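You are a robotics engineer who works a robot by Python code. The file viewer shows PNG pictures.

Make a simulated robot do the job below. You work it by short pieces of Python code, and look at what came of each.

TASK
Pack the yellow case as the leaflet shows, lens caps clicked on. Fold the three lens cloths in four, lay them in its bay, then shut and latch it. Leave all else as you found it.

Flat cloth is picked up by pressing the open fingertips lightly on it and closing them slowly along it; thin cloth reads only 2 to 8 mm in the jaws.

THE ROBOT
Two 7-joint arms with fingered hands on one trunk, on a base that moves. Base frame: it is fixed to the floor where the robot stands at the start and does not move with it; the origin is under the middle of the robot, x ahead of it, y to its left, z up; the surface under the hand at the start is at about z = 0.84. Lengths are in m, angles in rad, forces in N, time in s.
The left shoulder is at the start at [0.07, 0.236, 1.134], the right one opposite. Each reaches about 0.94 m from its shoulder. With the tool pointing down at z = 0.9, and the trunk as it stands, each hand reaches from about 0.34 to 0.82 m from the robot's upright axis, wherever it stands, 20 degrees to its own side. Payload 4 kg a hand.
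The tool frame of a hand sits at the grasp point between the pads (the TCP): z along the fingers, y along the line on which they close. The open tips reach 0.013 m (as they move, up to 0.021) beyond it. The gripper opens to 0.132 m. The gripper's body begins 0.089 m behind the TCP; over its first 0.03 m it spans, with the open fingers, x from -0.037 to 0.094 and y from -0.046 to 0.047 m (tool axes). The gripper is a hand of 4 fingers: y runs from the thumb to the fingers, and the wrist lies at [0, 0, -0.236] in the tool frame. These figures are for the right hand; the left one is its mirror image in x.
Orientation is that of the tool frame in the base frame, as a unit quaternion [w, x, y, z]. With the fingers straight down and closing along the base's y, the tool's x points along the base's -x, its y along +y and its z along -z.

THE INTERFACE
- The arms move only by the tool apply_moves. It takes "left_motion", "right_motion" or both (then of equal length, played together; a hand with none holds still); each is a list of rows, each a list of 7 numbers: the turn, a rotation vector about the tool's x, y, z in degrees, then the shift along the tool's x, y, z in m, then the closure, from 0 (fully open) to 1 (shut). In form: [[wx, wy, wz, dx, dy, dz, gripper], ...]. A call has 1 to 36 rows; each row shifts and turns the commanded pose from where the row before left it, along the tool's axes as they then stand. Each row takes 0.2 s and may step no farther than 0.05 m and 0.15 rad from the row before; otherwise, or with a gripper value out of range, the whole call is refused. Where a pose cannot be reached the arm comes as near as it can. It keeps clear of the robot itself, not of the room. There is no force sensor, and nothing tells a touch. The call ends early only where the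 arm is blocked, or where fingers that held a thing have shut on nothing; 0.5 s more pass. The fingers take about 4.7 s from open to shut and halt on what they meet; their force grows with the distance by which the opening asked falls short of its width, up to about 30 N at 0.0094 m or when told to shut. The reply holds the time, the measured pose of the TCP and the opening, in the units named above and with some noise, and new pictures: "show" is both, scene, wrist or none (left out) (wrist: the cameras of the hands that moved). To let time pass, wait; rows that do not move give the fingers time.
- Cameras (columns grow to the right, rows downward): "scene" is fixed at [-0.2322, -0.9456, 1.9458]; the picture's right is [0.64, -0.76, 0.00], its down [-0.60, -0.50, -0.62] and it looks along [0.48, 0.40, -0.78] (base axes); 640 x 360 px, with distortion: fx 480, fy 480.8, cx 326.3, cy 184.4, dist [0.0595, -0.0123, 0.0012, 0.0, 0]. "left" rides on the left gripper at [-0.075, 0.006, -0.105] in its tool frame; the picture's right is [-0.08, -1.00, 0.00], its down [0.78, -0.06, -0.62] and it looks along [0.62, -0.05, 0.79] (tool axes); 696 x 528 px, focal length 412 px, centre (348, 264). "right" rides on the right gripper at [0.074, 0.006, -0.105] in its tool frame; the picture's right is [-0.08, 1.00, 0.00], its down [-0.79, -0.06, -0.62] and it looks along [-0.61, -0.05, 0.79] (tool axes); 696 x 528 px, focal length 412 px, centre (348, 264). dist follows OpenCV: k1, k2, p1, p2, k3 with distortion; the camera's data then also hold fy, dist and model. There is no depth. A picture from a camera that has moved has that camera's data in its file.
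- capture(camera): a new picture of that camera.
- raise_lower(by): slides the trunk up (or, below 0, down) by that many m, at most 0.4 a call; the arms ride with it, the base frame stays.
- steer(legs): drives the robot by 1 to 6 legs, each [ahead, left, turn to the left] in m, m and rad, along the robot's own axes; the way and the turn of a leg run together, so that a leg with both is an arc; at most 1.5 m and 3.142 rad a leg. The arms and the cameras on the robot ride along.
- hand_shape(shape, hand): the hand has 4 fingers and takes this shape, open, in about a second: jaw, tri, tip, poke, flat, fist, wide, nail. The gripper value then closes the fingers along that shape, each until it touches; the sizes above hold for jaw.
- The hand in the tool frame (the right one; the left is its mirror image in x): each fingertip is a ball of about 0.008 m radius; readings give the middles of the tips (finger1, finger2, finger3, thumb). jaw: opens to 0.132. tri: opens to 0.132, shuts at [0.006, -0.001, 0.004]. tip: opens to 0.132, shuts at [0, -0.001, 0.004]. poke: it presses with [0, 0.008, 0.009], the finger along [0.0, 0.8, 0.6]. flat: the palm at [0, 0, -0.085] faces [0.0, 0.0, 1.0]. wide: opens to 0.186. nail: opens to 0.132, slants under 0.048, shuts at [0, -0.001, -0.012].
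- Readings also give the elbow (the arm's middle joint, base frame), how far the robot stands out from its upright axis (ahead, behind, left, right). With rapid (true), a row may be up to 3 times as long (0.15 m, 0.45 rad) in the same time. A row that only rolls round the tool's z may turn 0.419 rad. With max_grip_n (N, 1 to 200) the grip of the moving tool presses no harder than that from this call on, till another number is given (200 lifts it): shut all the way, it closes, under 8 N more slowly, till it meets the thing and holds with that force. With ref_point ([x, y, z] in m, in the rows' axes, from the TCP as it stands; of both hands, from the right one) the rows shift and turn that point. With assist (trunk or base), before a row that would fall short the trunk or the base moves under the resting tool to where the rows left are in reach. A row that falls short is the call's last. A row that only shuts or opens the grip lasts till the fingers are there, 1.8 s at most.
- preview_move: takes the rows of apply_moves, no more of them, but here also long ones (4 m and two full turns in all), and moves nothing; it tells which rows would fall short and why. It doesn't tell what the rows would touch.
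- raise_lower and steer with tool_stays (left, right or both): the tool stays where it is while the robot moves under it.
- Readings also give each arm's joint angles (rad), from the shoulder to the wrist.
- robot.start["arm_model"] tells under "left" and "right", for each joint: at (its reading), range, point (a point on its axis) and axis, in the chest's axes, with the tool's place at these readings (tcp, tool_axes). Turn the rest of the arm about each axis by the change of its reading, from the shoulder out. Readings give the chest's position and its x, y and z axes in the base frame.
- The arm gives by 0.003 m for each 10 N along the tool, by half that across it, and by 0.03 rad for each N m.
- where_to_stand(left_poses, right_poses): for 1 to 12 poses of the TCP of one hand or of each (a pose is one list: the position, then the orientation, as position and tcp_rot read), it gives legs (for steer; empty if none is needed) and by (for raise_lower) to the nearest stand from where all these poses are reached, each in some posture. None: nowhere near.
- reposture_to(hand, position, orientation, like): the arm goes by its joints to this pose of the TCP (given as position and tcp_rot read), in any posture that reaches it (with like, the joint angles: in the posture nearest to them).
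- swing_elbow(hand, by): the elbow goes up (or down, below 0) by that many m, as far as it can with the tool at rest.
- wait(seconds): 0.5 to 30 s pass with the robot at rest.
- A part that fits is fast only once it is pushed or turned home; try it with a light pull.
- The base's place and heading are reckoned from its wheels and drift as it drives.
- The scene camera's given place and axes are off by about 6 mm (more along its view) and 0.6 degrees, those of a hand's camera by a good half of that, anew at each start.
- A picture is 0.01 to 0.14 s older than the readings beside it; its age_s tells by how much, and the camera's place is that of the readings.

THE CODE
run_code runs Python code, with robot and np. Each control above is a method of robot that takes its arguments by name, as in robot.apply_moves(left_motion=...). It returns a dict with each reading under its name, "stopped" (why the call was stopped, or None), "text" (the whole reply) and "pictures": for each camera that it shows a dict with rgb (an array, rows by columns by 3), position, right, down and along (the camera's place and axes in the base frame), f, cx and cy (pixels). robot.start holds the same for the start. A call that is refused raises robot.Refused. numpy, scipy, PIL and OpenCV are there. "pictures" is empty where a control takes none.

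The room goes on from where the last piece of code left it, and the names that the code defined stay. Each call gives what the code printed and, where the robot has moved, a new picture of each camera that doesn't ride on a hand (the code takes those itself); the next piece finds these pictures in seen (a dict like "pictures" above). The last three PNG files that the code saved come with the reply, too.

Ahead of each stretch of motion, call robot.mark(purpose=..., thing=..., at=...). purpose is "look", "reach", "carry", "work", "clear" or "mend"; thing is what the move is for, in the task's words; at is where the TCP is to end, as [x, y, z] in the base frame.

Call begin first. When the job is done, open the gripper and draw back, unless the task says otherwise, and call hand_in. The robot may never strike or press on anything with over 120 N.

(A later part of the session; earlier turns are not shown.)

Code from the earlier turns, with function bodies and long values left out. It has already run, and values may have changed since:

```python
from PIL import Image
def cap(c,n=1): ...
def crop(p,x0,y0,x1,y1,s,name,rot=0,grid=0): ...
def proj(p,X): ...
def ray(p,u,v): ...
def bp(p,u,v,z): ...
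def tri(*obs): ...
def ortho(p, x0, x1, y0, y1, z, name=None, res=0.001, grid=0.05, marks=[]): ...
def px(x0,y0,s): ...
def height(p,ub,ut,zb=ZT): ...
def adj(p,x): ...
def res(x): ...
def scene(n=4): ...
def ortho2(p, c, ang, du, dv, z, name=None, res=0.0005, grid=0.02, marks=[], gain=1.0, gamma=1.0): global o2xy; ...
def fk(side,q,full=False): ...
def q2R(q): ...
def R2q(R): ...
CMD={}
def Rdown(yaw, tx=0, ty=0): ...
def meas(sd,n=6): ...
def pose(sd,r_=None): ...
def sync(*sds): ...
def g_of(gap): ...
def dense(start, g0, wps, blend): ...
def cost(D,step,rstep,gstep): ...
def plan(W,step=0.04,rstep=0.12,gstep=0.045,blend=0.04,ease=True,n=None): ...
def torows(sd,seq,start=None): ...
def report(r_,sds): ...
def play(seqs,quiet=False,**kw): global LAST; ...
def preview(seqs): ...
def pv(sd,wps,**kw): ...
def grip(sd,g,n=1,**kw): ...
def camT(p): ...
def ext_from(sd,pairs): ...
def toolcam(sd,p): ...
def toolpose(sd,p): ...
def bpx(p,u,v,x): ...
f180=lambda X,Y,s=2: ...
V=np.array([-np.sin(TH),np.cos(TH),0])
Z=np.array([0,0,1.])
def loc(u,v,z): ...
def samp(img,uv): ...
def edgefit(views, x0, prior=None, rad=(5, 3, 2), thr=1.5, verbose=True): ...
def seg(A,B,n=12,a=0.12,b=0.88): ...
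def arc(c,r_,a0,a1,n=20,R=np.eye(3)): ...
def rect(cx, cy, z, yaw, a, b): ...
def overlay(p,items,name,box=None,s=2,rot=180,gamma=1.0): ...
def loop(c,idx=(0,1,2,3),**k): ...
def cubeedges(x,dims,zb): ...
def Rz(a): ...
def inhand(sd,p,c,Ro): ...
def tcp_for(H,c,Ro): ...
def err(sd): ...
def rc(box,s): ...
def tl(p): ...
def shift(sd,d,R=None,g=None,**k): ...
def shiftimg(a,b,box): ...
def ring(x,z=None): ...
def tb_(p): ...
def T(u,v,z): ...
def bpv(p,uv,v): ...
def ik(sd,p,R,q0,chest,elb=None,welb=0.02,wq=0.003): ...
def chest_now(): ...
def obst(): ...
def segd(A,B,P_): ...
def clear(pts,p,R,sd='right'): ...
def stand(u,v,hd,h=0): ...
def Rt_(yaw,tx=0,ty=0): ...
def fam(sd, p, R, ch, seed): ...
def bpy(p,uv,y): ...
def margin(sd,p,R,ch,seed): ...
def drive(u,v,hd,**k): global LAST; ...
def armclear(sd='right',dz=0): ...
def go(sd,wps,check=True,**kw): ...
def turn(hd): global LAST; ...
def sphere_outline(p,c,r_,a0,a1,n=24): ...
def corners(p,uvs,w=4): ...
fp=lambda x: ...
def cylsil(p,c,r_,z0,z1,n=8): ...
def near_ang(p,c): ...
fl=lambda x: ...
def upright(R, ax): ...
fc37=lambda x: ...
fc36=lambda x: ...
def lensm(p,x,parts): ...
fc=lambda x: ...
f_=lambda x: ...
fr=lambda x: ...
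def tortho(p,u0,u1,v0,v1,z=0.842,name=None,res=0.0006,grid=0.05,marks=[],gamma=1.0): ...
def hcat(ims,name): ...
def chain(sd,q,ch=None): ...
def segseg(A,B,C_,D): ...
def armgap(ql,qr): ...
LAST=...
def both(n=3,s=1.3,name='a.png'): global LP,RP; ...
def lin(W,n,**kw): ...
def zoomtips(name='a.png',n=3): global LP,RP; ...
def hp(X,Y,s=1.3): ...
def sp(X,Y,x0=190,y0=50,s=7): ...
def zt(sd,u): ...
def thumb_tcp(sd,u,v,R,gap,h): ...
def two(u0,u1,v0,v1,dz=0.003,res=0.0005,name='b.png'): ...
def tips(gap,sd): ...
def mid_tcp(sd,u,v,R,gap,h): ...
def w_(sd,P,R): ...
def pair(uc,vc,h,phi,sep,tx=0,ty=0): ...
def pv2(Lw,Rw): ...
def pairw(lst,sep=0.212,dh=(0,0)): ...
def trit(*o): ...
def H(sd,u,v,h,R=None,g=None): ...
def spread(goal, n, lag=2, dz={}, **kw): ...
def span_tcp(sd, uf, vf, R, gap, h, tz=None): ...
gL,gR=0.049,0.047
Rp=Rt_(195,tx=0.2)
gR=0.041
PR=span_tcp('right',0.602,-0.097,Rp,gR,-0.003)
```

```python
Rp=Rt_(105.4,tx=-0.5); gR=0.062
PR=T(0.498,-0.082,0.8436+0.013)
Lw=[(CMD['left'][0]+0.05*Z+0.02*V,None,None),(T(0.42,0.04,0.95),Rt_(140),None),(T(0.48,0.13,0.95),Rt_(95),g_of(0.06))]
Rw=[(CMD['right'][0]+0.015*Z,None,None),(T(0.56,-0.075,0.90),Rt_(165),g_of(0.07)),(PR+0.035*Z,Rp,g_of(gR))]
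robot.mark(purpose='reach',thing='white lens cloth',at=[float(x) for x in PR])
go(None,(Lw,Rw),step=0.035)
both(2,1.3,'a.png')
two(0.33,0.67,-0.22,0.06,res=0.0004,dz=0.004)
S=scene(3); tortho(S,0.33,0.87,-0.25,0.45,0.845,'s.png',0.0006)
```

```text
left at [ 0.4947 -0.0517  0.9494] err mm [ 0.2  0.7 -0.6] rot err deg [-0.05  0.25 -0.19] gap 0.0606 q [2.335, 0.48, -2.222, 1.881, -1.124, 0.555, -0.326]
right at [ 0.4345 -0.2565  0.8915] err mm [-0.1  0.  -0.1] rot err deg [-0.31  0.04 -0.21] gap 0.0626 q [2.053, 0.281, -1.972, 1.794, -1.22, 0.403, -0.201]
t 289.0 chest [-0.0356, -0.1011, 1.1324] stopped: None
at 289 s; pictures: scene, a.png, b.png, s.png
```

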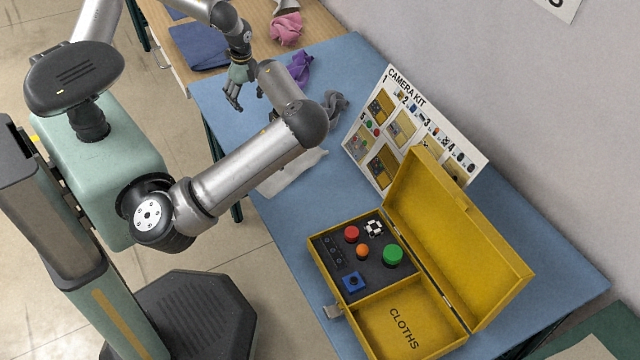

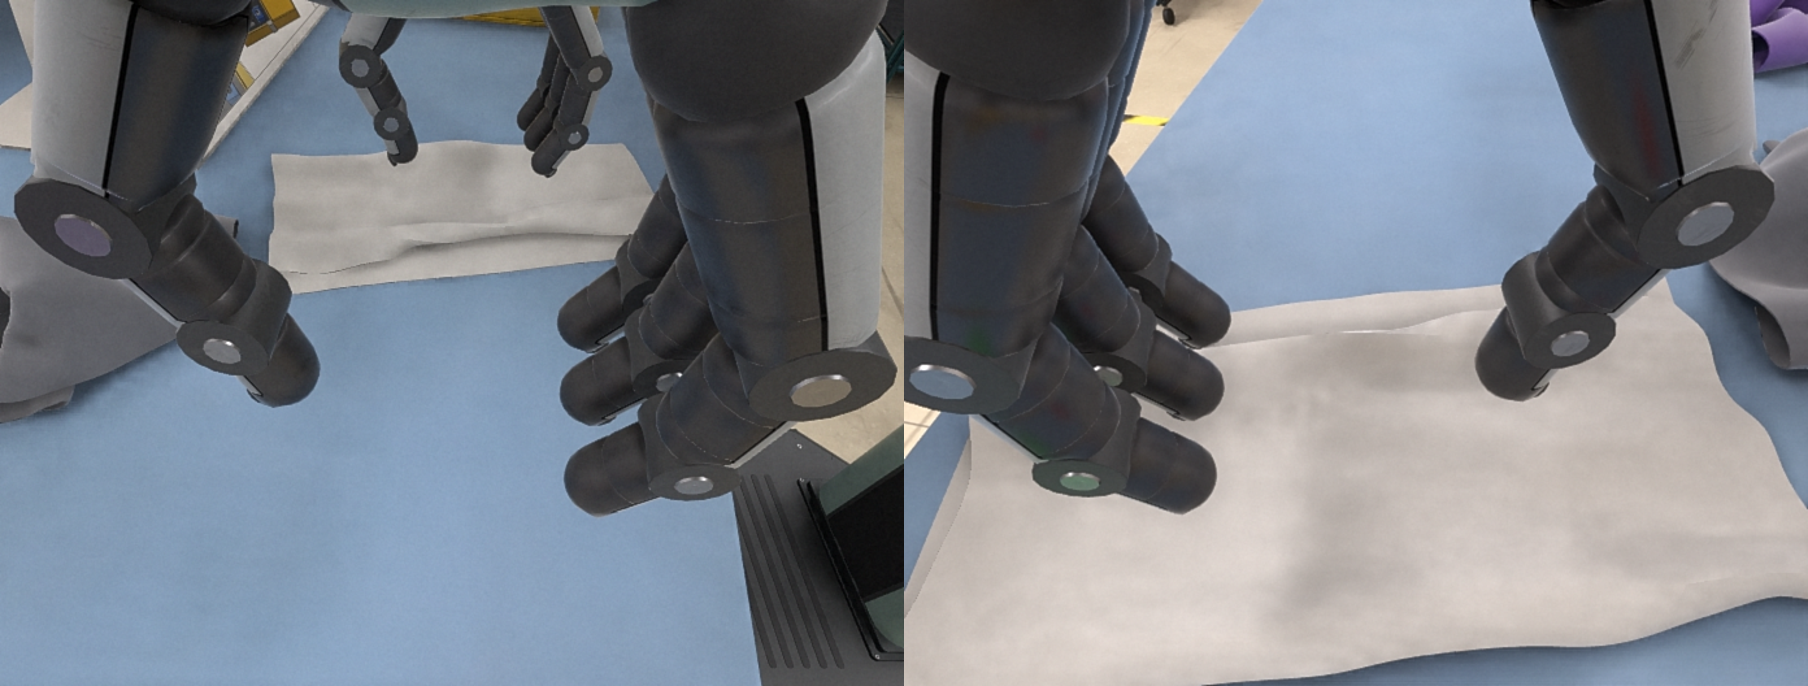

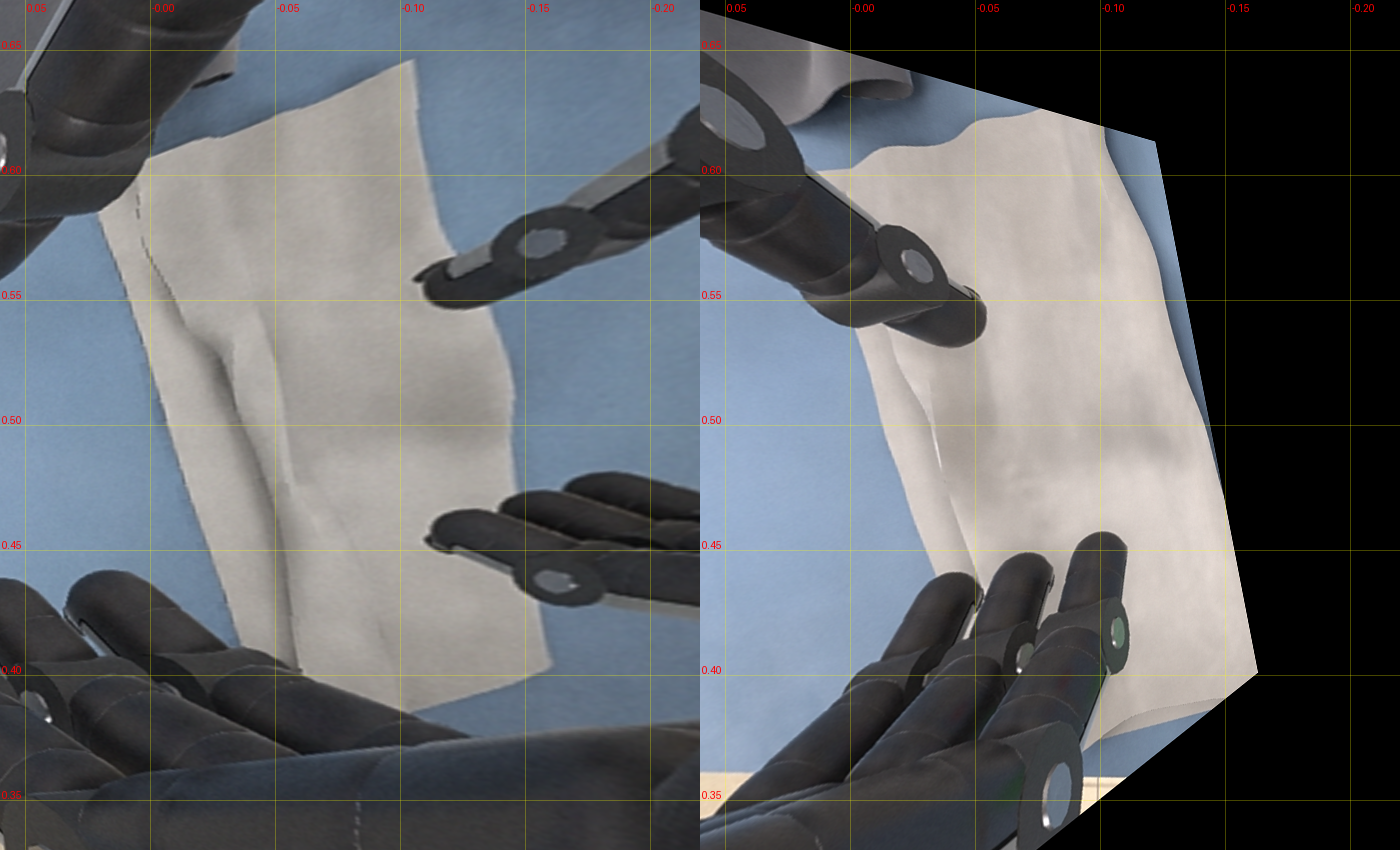

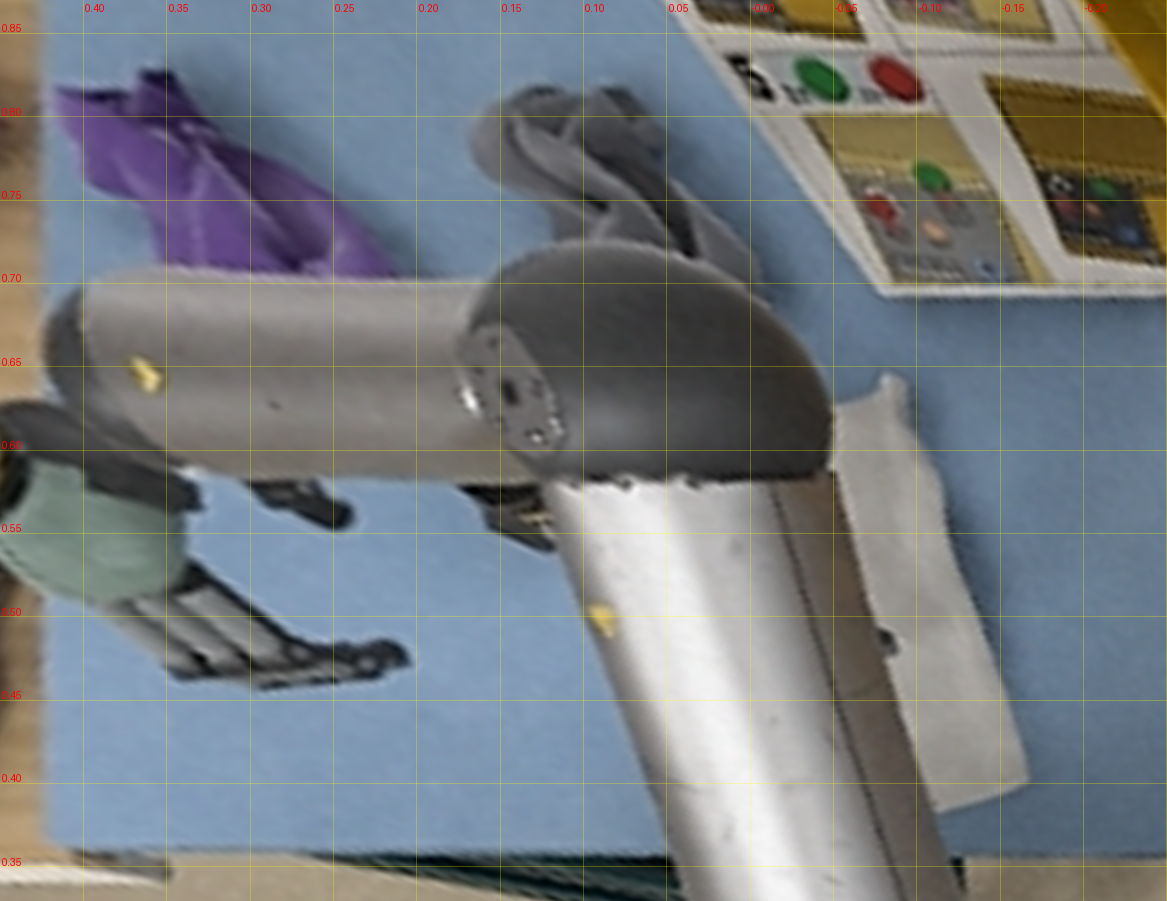

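```python
PR=T(0.500,-0.081,0.8436+0.013-0.004)
go('right',[(PR,None,None)],step=0.012)
print(LAST['right_fingertips'])
robot.mark(purpose='work',thing='white lens cloth',at=[float(x) for x in PR])
lin({'right':(PR-0.0012*Z,None,g_of(0.026))},10,max_grip_n=15)
print(LAST['right_fingertips'])
both(2,1.3,'a.png')
```

```text
right at [ 0.4365 -0.2565  0.8569] err mm [-0.4 -0.2  4.3] rot err deg [ 0.18  0.02 -0.21] gap 0.0621 q [1.986, 0.272, -1.998, 1.787, -1.185, 0.328, -0.197]
t 290.4 chest [-0.0369, -0.1013, 1.1325] stopped: None
[[0.0233, 0.04, 0.0047], [-0.0004, 0.0403, 0.0049], [-0.0231, 0.0381, 0.0051], [-0.0001, -0.0402, 0.0028]]
right at [ 0.4363 -0.2553  0.8553] err mm [-0.6  1.   3.9] rot err deg [-0.24 -0.2  -0.29] gap 0.0212 q [1.983, 0.271, -1.998, 1.782, -1.183, 0.335, -0.202]
t 294.1 chest [-0.0366, -0.1011, 1.1323] stopped: None
[[0.0233, 0.0172, 0.0042], [-0.0001, 0.0166, 0.0042], [-0.0229, 0.0178, 0.0025], [0.0005, -0.0126, 0.0008]]
at 294 s; pictures: scene, a.png
```

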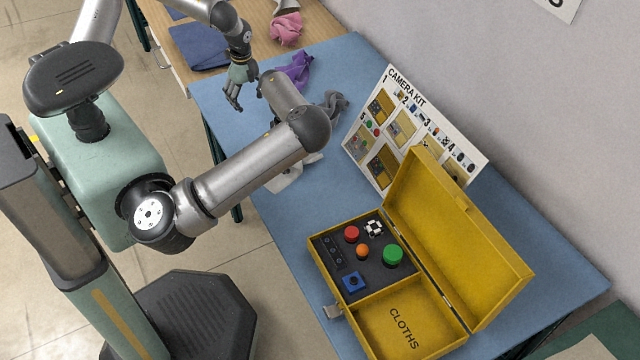

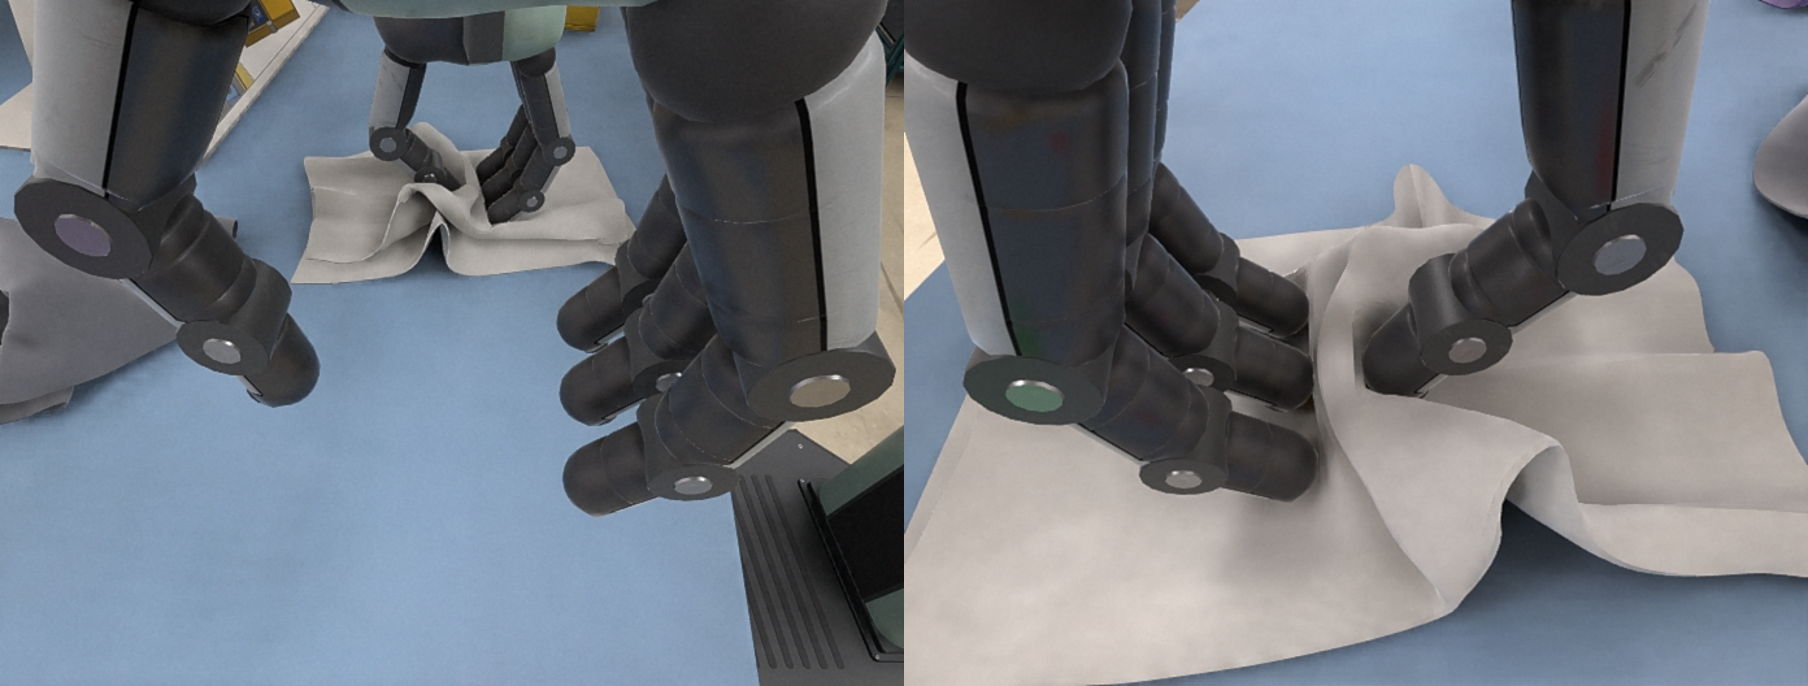

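```python
lin({'right':(CMD['right'][0]+0.0008*Z,None,1.0)},6)
print(LAST['right_fingertips'])
P1=T(0.505,-0.085,0.975)
robot.mark(purpose='carry',thing='white lens cloth',at=[float(x) for x in P1])
go('right',[(P1,Rt_(100),None)],step=0.018)
print(LAST['right_fingertips'])
both(2,1.3,'a.png')
S=scene(3); crop(S,230,110,380,230,7,'s.png')
```

```text
right at [ 0.437  -0.2554  0.8557] err mm [0.1 0.9 3.5] rot err deg [-0.15  0.03 -0.21] gap 0.0101 q [1.984, 0.269, -1.998, 1.782, -1.185, 0.332, -0.201]
t 296.0 chest [-0.0364, -0.1011, 1.1323] stopped: None
[[0.0231, 0.0091, 0.0032], [-0.0005, 0.0144, 0.0046], [-0.0231, 0.0113, 0.0026], [0.0006, -0.0045, -0.0014]]
right at [ 0.4397 -0.2617  0.9752] err mm [-0.4  0.2  0.2] rot err deg [-0.23  0.1  -0.17] gap 0.0009 q [2.267, 0.264, -2.021, 1.759, -1.204, 0.611, -0.14]
t 298.5 chest [-0.0359, -0.1012, 1.1332] stopped: None
[[0.0234, 0.0025, 0.0018], [0.0002, 0.0153, 0.0069], [-0.0222, 0.0052, 0.003], [0.0002, -0.0018, 0.0005]]
at 300 s; pictures: scene, a.png, s.png
```

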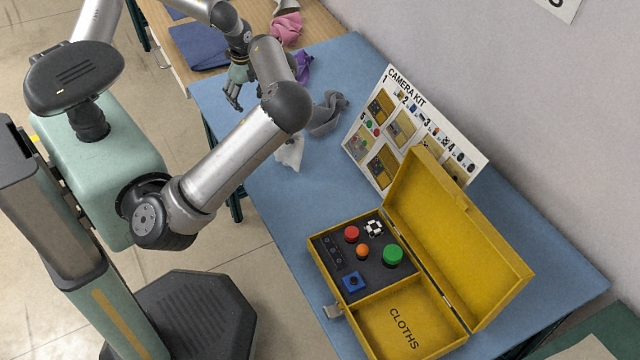

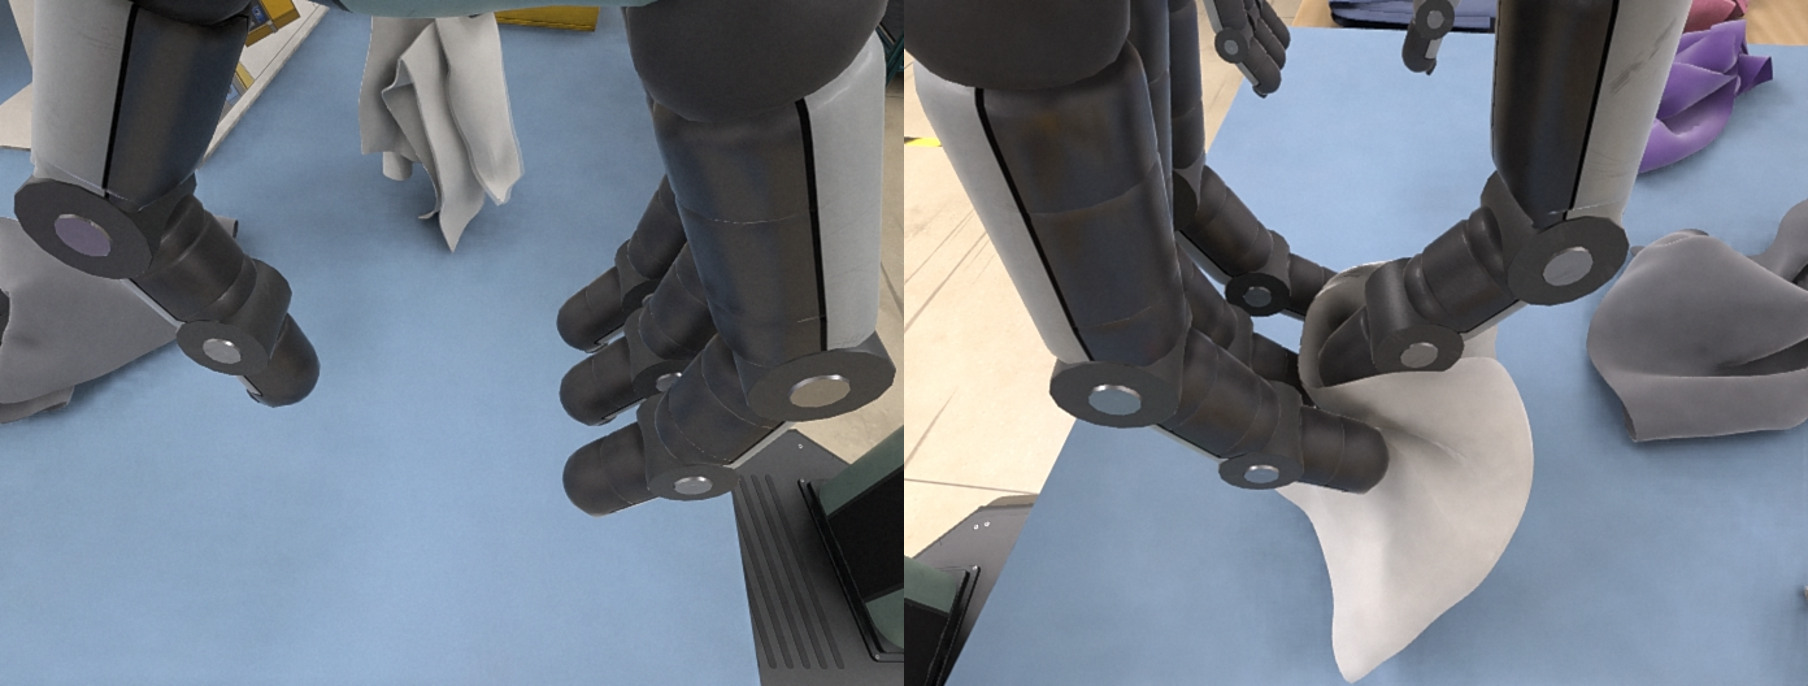

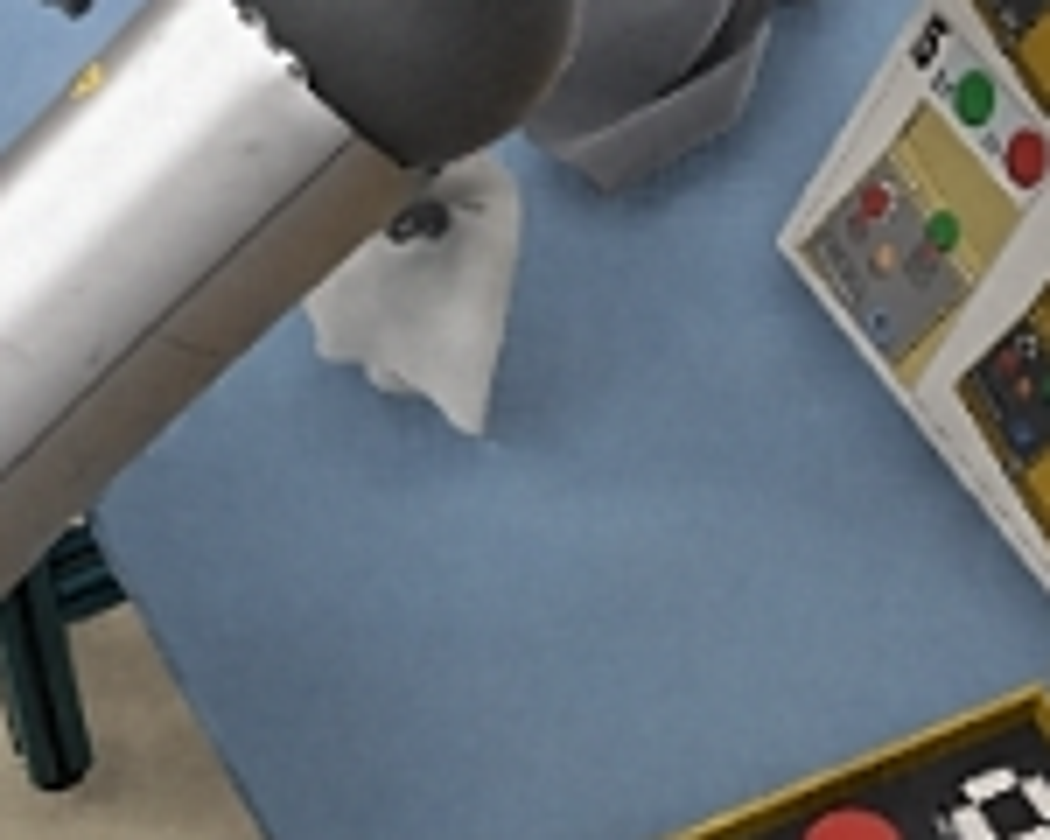

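```python
Rl=Rt_(90,tx=22)
W=[(T(0.60,-0.16,0.975),Rt_(90,tx=5),None),(T(0.585,-0.17,0.935),None,None),(T(0.52,-0.17,0.885),Rl,None),(T(0.45,-0.17,0.871),None,None)]
robot.mark(purpose='mend',thing='white lens cloth',at=[float(x) for x in W[-1][0]])
go('right',W,step=0.022,blend=0.025)
both(2,1.3,'a.png')
S=scene(3); crop(S,230,120,380,240,7,'s.png')
```

```text
right at [ 0.3576 -0.3209  0.8708] err mm [-0.5  0.3 -0.2] rot err deg [-0.03 -0.    0.22] gap 0.0 q [2.206, 0.401, -2.112, 2.421, -1.157, -0.141, 0.499]
t 303.1 chest [-0.0361, -0.1015, 1.1323] stopped: None
at 303 s; pictures: scene, a.png, s.png
```

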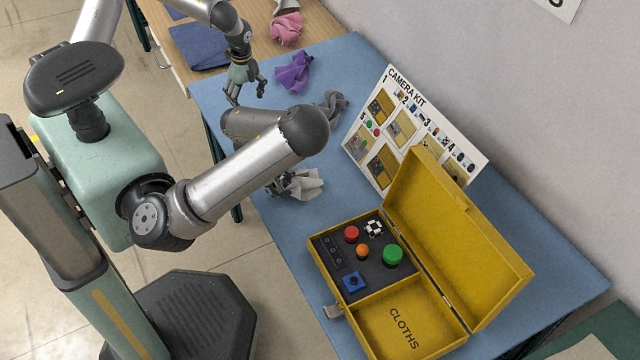

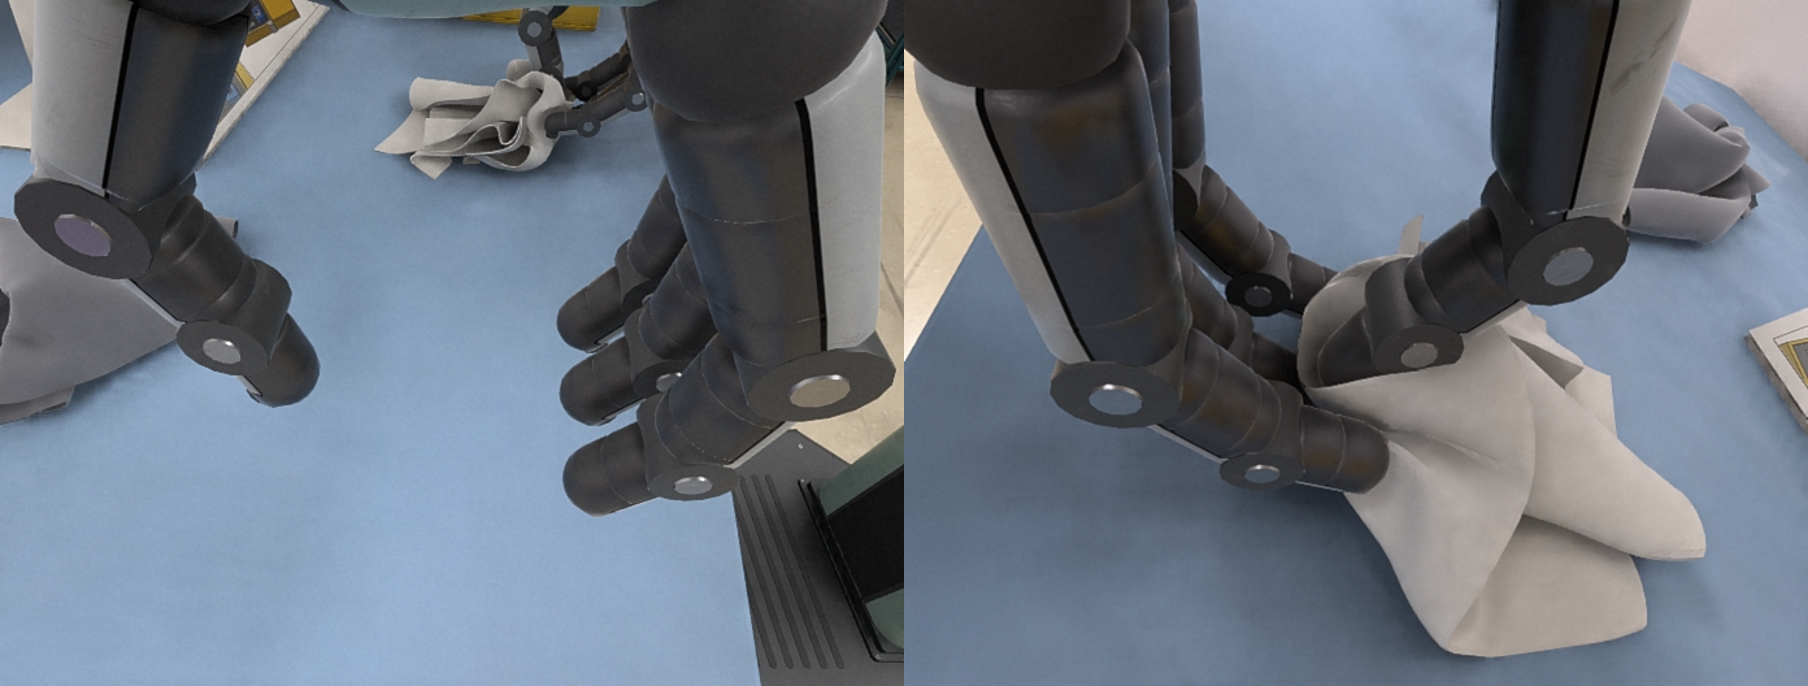

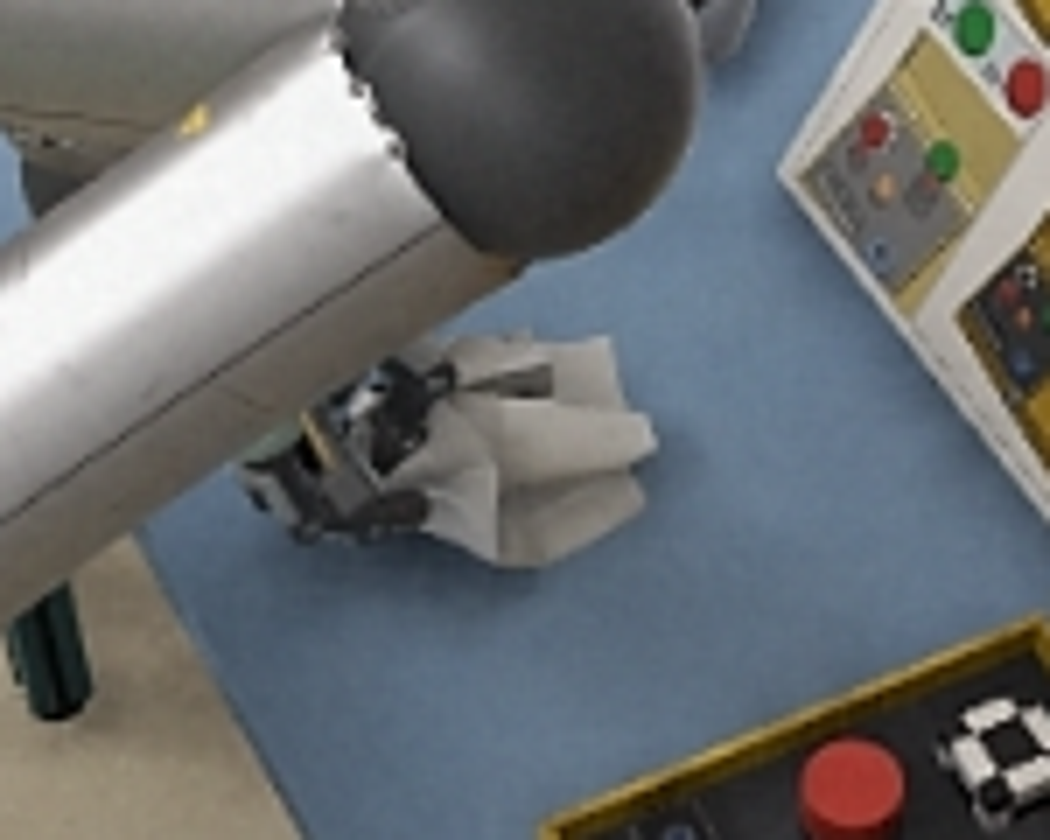

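```python
robot.mark(purpose='clear',thing='white lens cloth',at=[float(x) for x in T(0.41,-0.17,0.92)])
lin({'right':(T(0.425,-0.17,0.868),Rt_(90,tx=4),g_of(0.04))},8,max_grip_n=30,quiet=True)
go('right',[(T(0.385,-0.17,0.868),None,g_of(0.045)),(T(0.39,-0.175,0.91),None,None),(T(0.45,-0.22,0.945),Rt_(90),g_of(0.06))],step=0.02,blend=0.015)
both(2,1.3,'a.png')
S=scene(3); crop(S,230,120,380,240,7,'s.png')
```

```text
right at [ 0.3398 -0.3674  0.9447] err mm [-0.2  0.4 -0.3] rot err deg [ 0.   0.  -0.1] gap 0.0592 q [2.36, 0.658, -2.11, 2.201, -1.199, 0.475, 0.047]
t 308.1 chest [-0.0362, -0.1019, 1.133] stopped: None
at 308 s; pictures: scene, a.png, s.png
```

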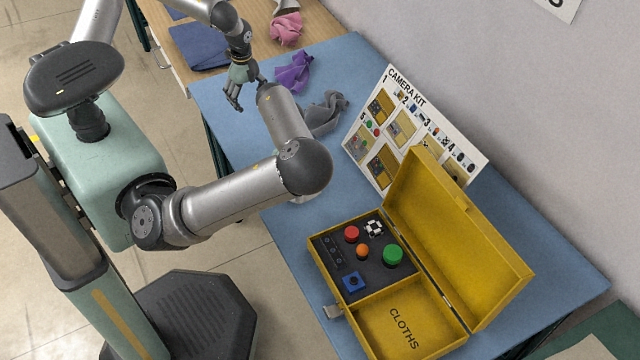

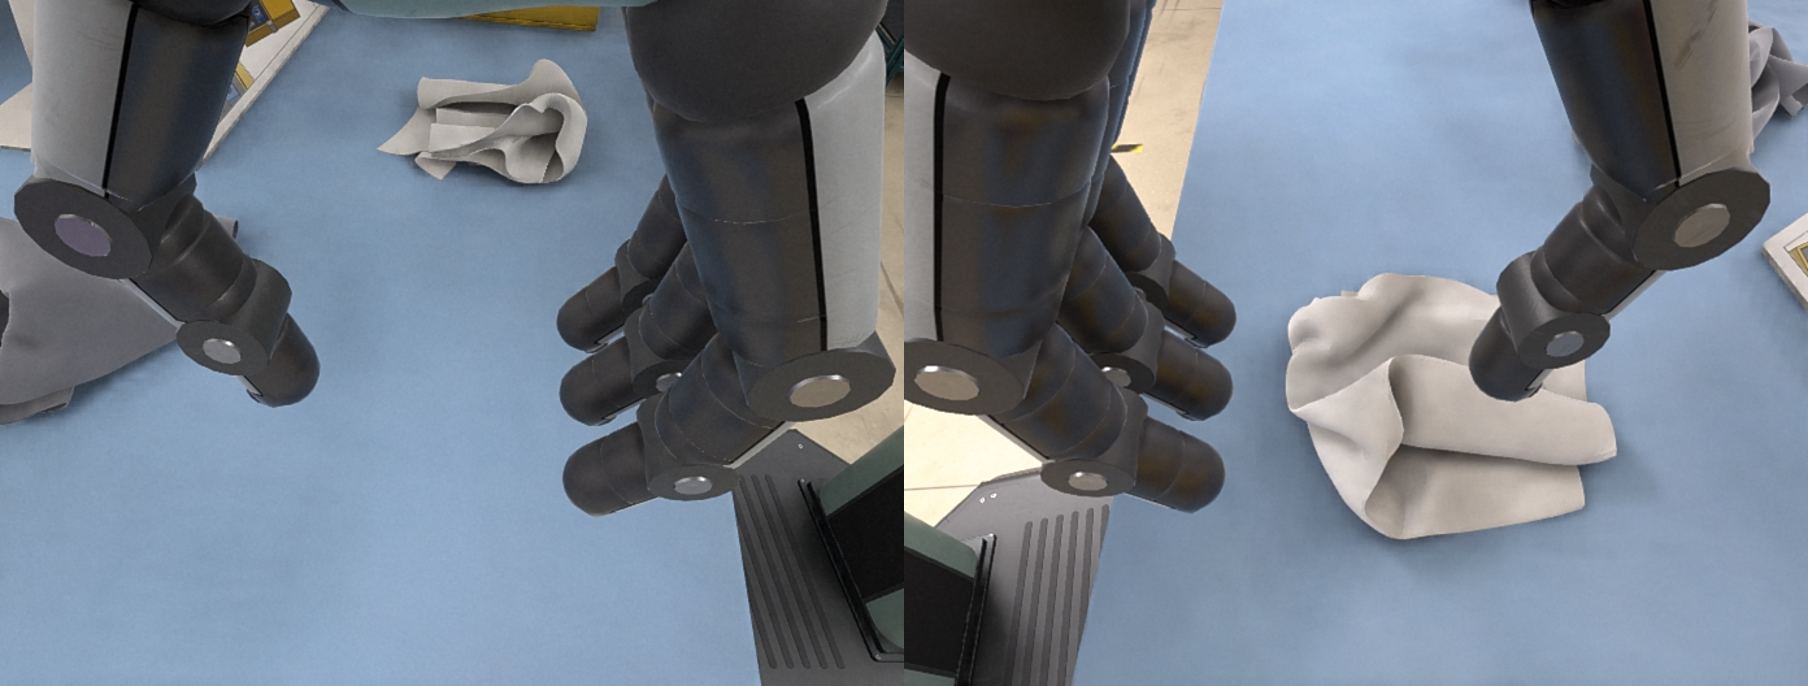

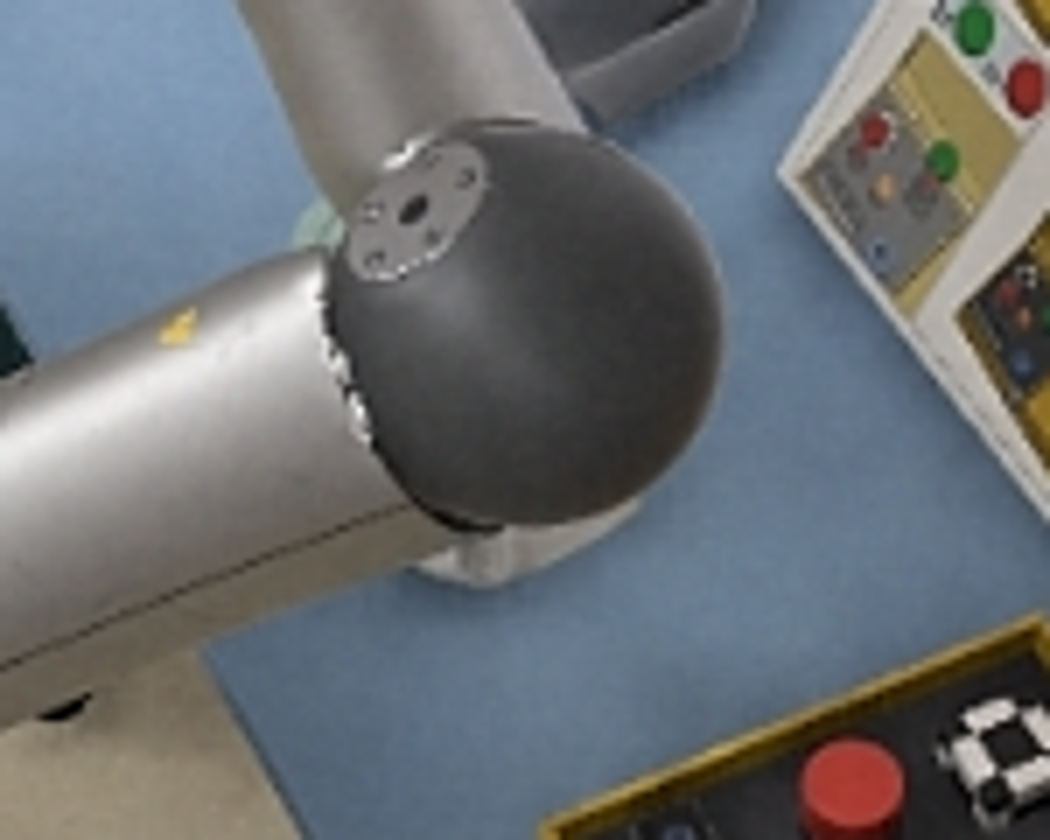

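```python
LP=cap('left',8);RP=cap('right',8)
def zc(p,x0,y0,x1,y1,s,gam=1.0,stretch=True):
    a=p['rgb'][::-1,::-1][y0:y1,x0:x1].astype(float)
    if stretch:
        lo,hi=np.percentile(a,0.5),np.percentile(a,99.8); a=np.clip((a-lo)/(hi-lo),0,1)**gam*255
    return Image.fromarray(a.astype(np.uint8)).resize((int((x1-x0)*s),int((y1-y0)*s)),Image.BICUBIC)
zc(LP,280,35,465,155,8,1.5).save('a.png')
zc(RP,280,195,570,430,4.5,1.8).save('b.png')
def zp(p,X,Y,x0,y0,s): return (p,695-(x0+(X+0.5)/s-0.5),527-(y0+(Y+0.5)/s-0.5))
```

```text
at 308 s; pictures: a.png, b.png
```

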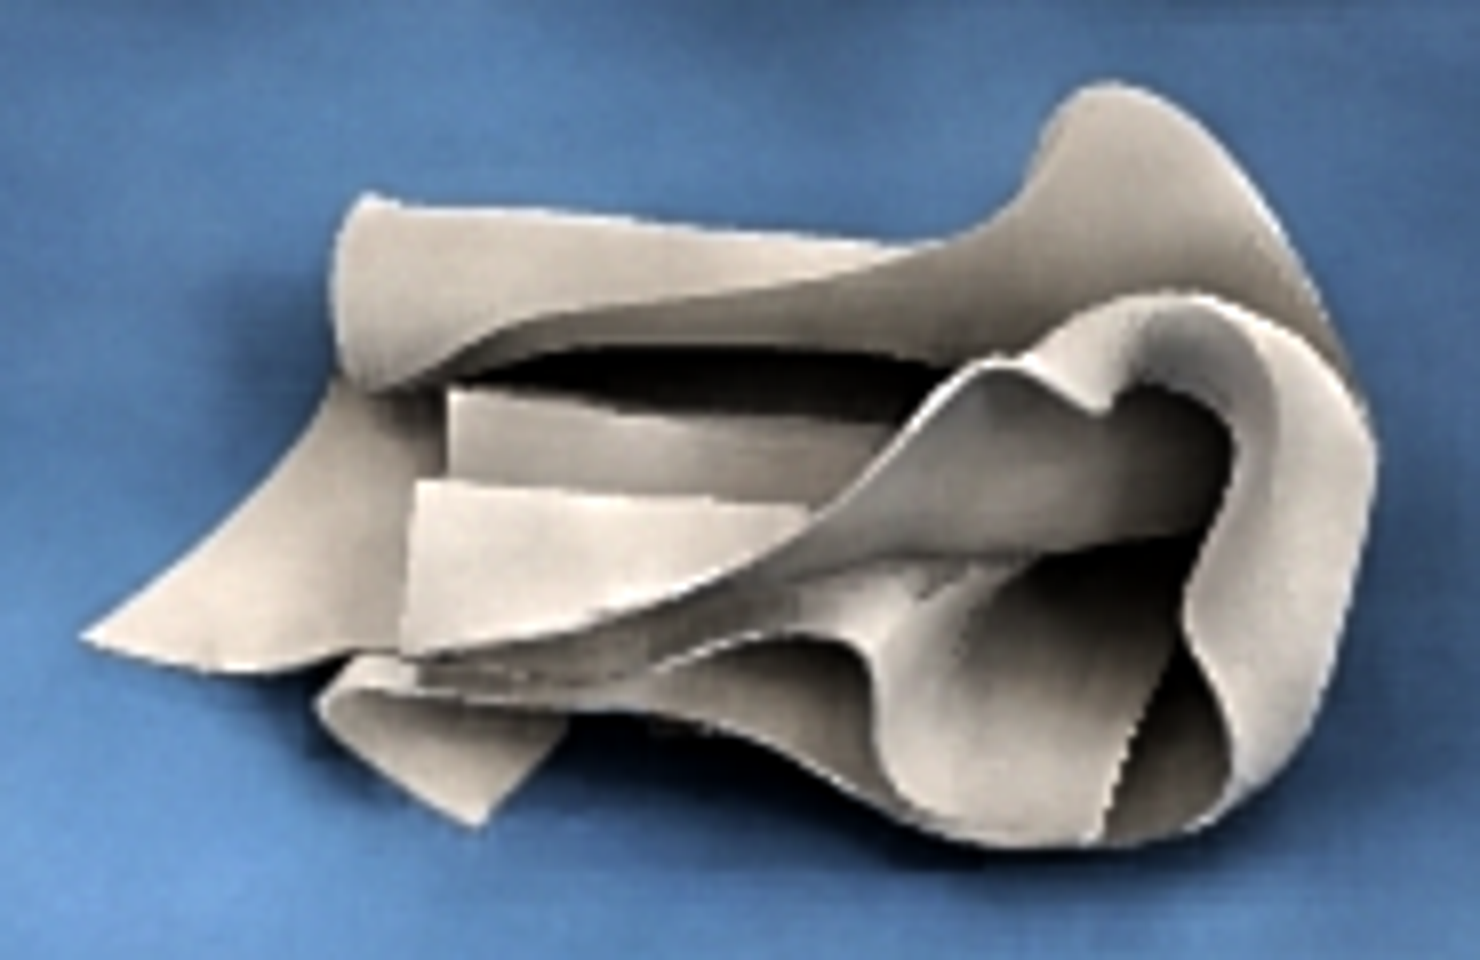

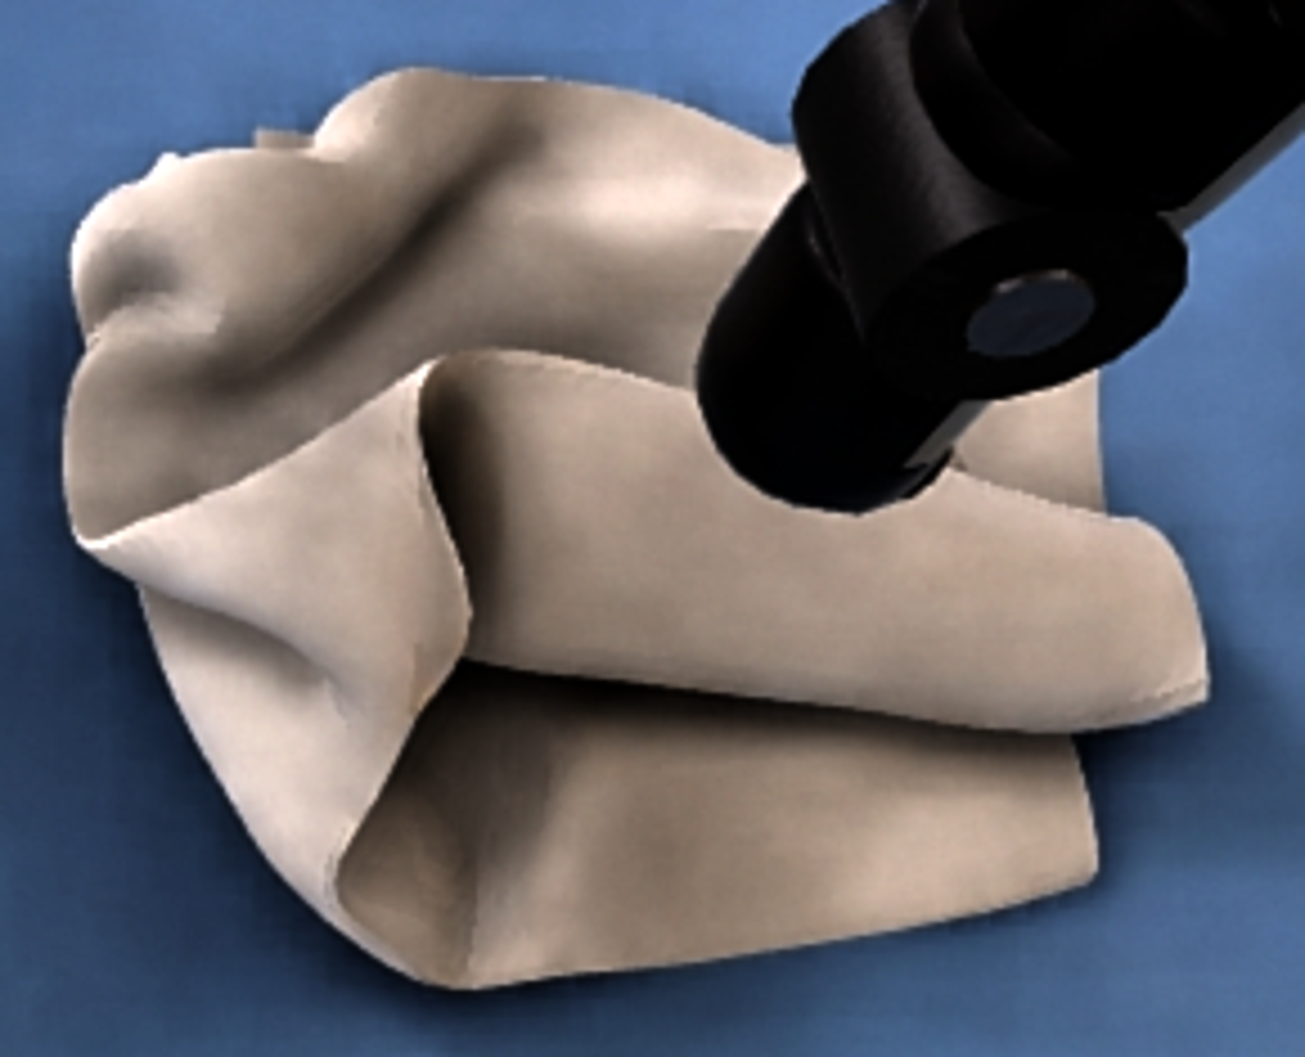

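```python
zl=lambda X,Y: zp(LP,X,Y,280,35,8); zr=lambda X,Y: zp(RP,X,Y,280,195,4.5)
print(trit(zl(372,197),zr(1205,695)))
print(trit(zl(335,290),zr(1140,520)))
print(trit(zl(1110,82),zr(430,365)))
print(trit(zl(452,390),zr(950,455)))
print(tb_(bp(*zr(1098,880),0.846)), tb_(bp(*zl(85,635),0.842)), tb_(bp(*zl(480,827),0.842)))
```

```text
(array([ 0.5562, -0.2064,  0.8535]), array([0.0016, 0.0016]))
(array([ 0.5565, -0.1829,  0.8534]), array([0.0011, 0.0011]))
(array([ 0.4668, -0.1776,  0.8876]), array([0.0006, 0.0006]))
(array([ 0.5387, -0.169 ,  0.8494]), array([0.0019, 0.0019]))
[ 0.5381 -0.2244  0.846 ] [ 0.5747 -0.1231  0.842 ] [ 0.5236 -0.0946  0.842 ]
at 308 s; pictures: none, as the robot has not moved
```

```python
Rg=Rt_(172)
P=T(0.532,-0.190,0.892)
robot.mark(purpose='mend',thing='white lens cloth',at=[float(x) for x in T(0.532,-0.19,0.862)])
go('right',[(T(0.51,-0.20,0.925),Rt_(140),g_of(0.05)),(P,Rg,g_of(0.036))],step=0.03)
both(2,1.3,'a.png')
zc(RP,180,170,560,470,3.5,1.3).save('b.png')
```

```text
right at [ 0.4273 -0.3688  0.8918] err mm [ 0.   0.7 -0.2] rot err deg [ 0.11 -0.03 -0.02] gap 0.0371 q [2.187, 0.494, -2.196, 1.888, -1.115, 0.41, -1.529]
t 311.3 chest [-0.0358, -0.1018, 1.1333] stopped: None
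at 311 s; pictures: scene, a.png, b.png
```

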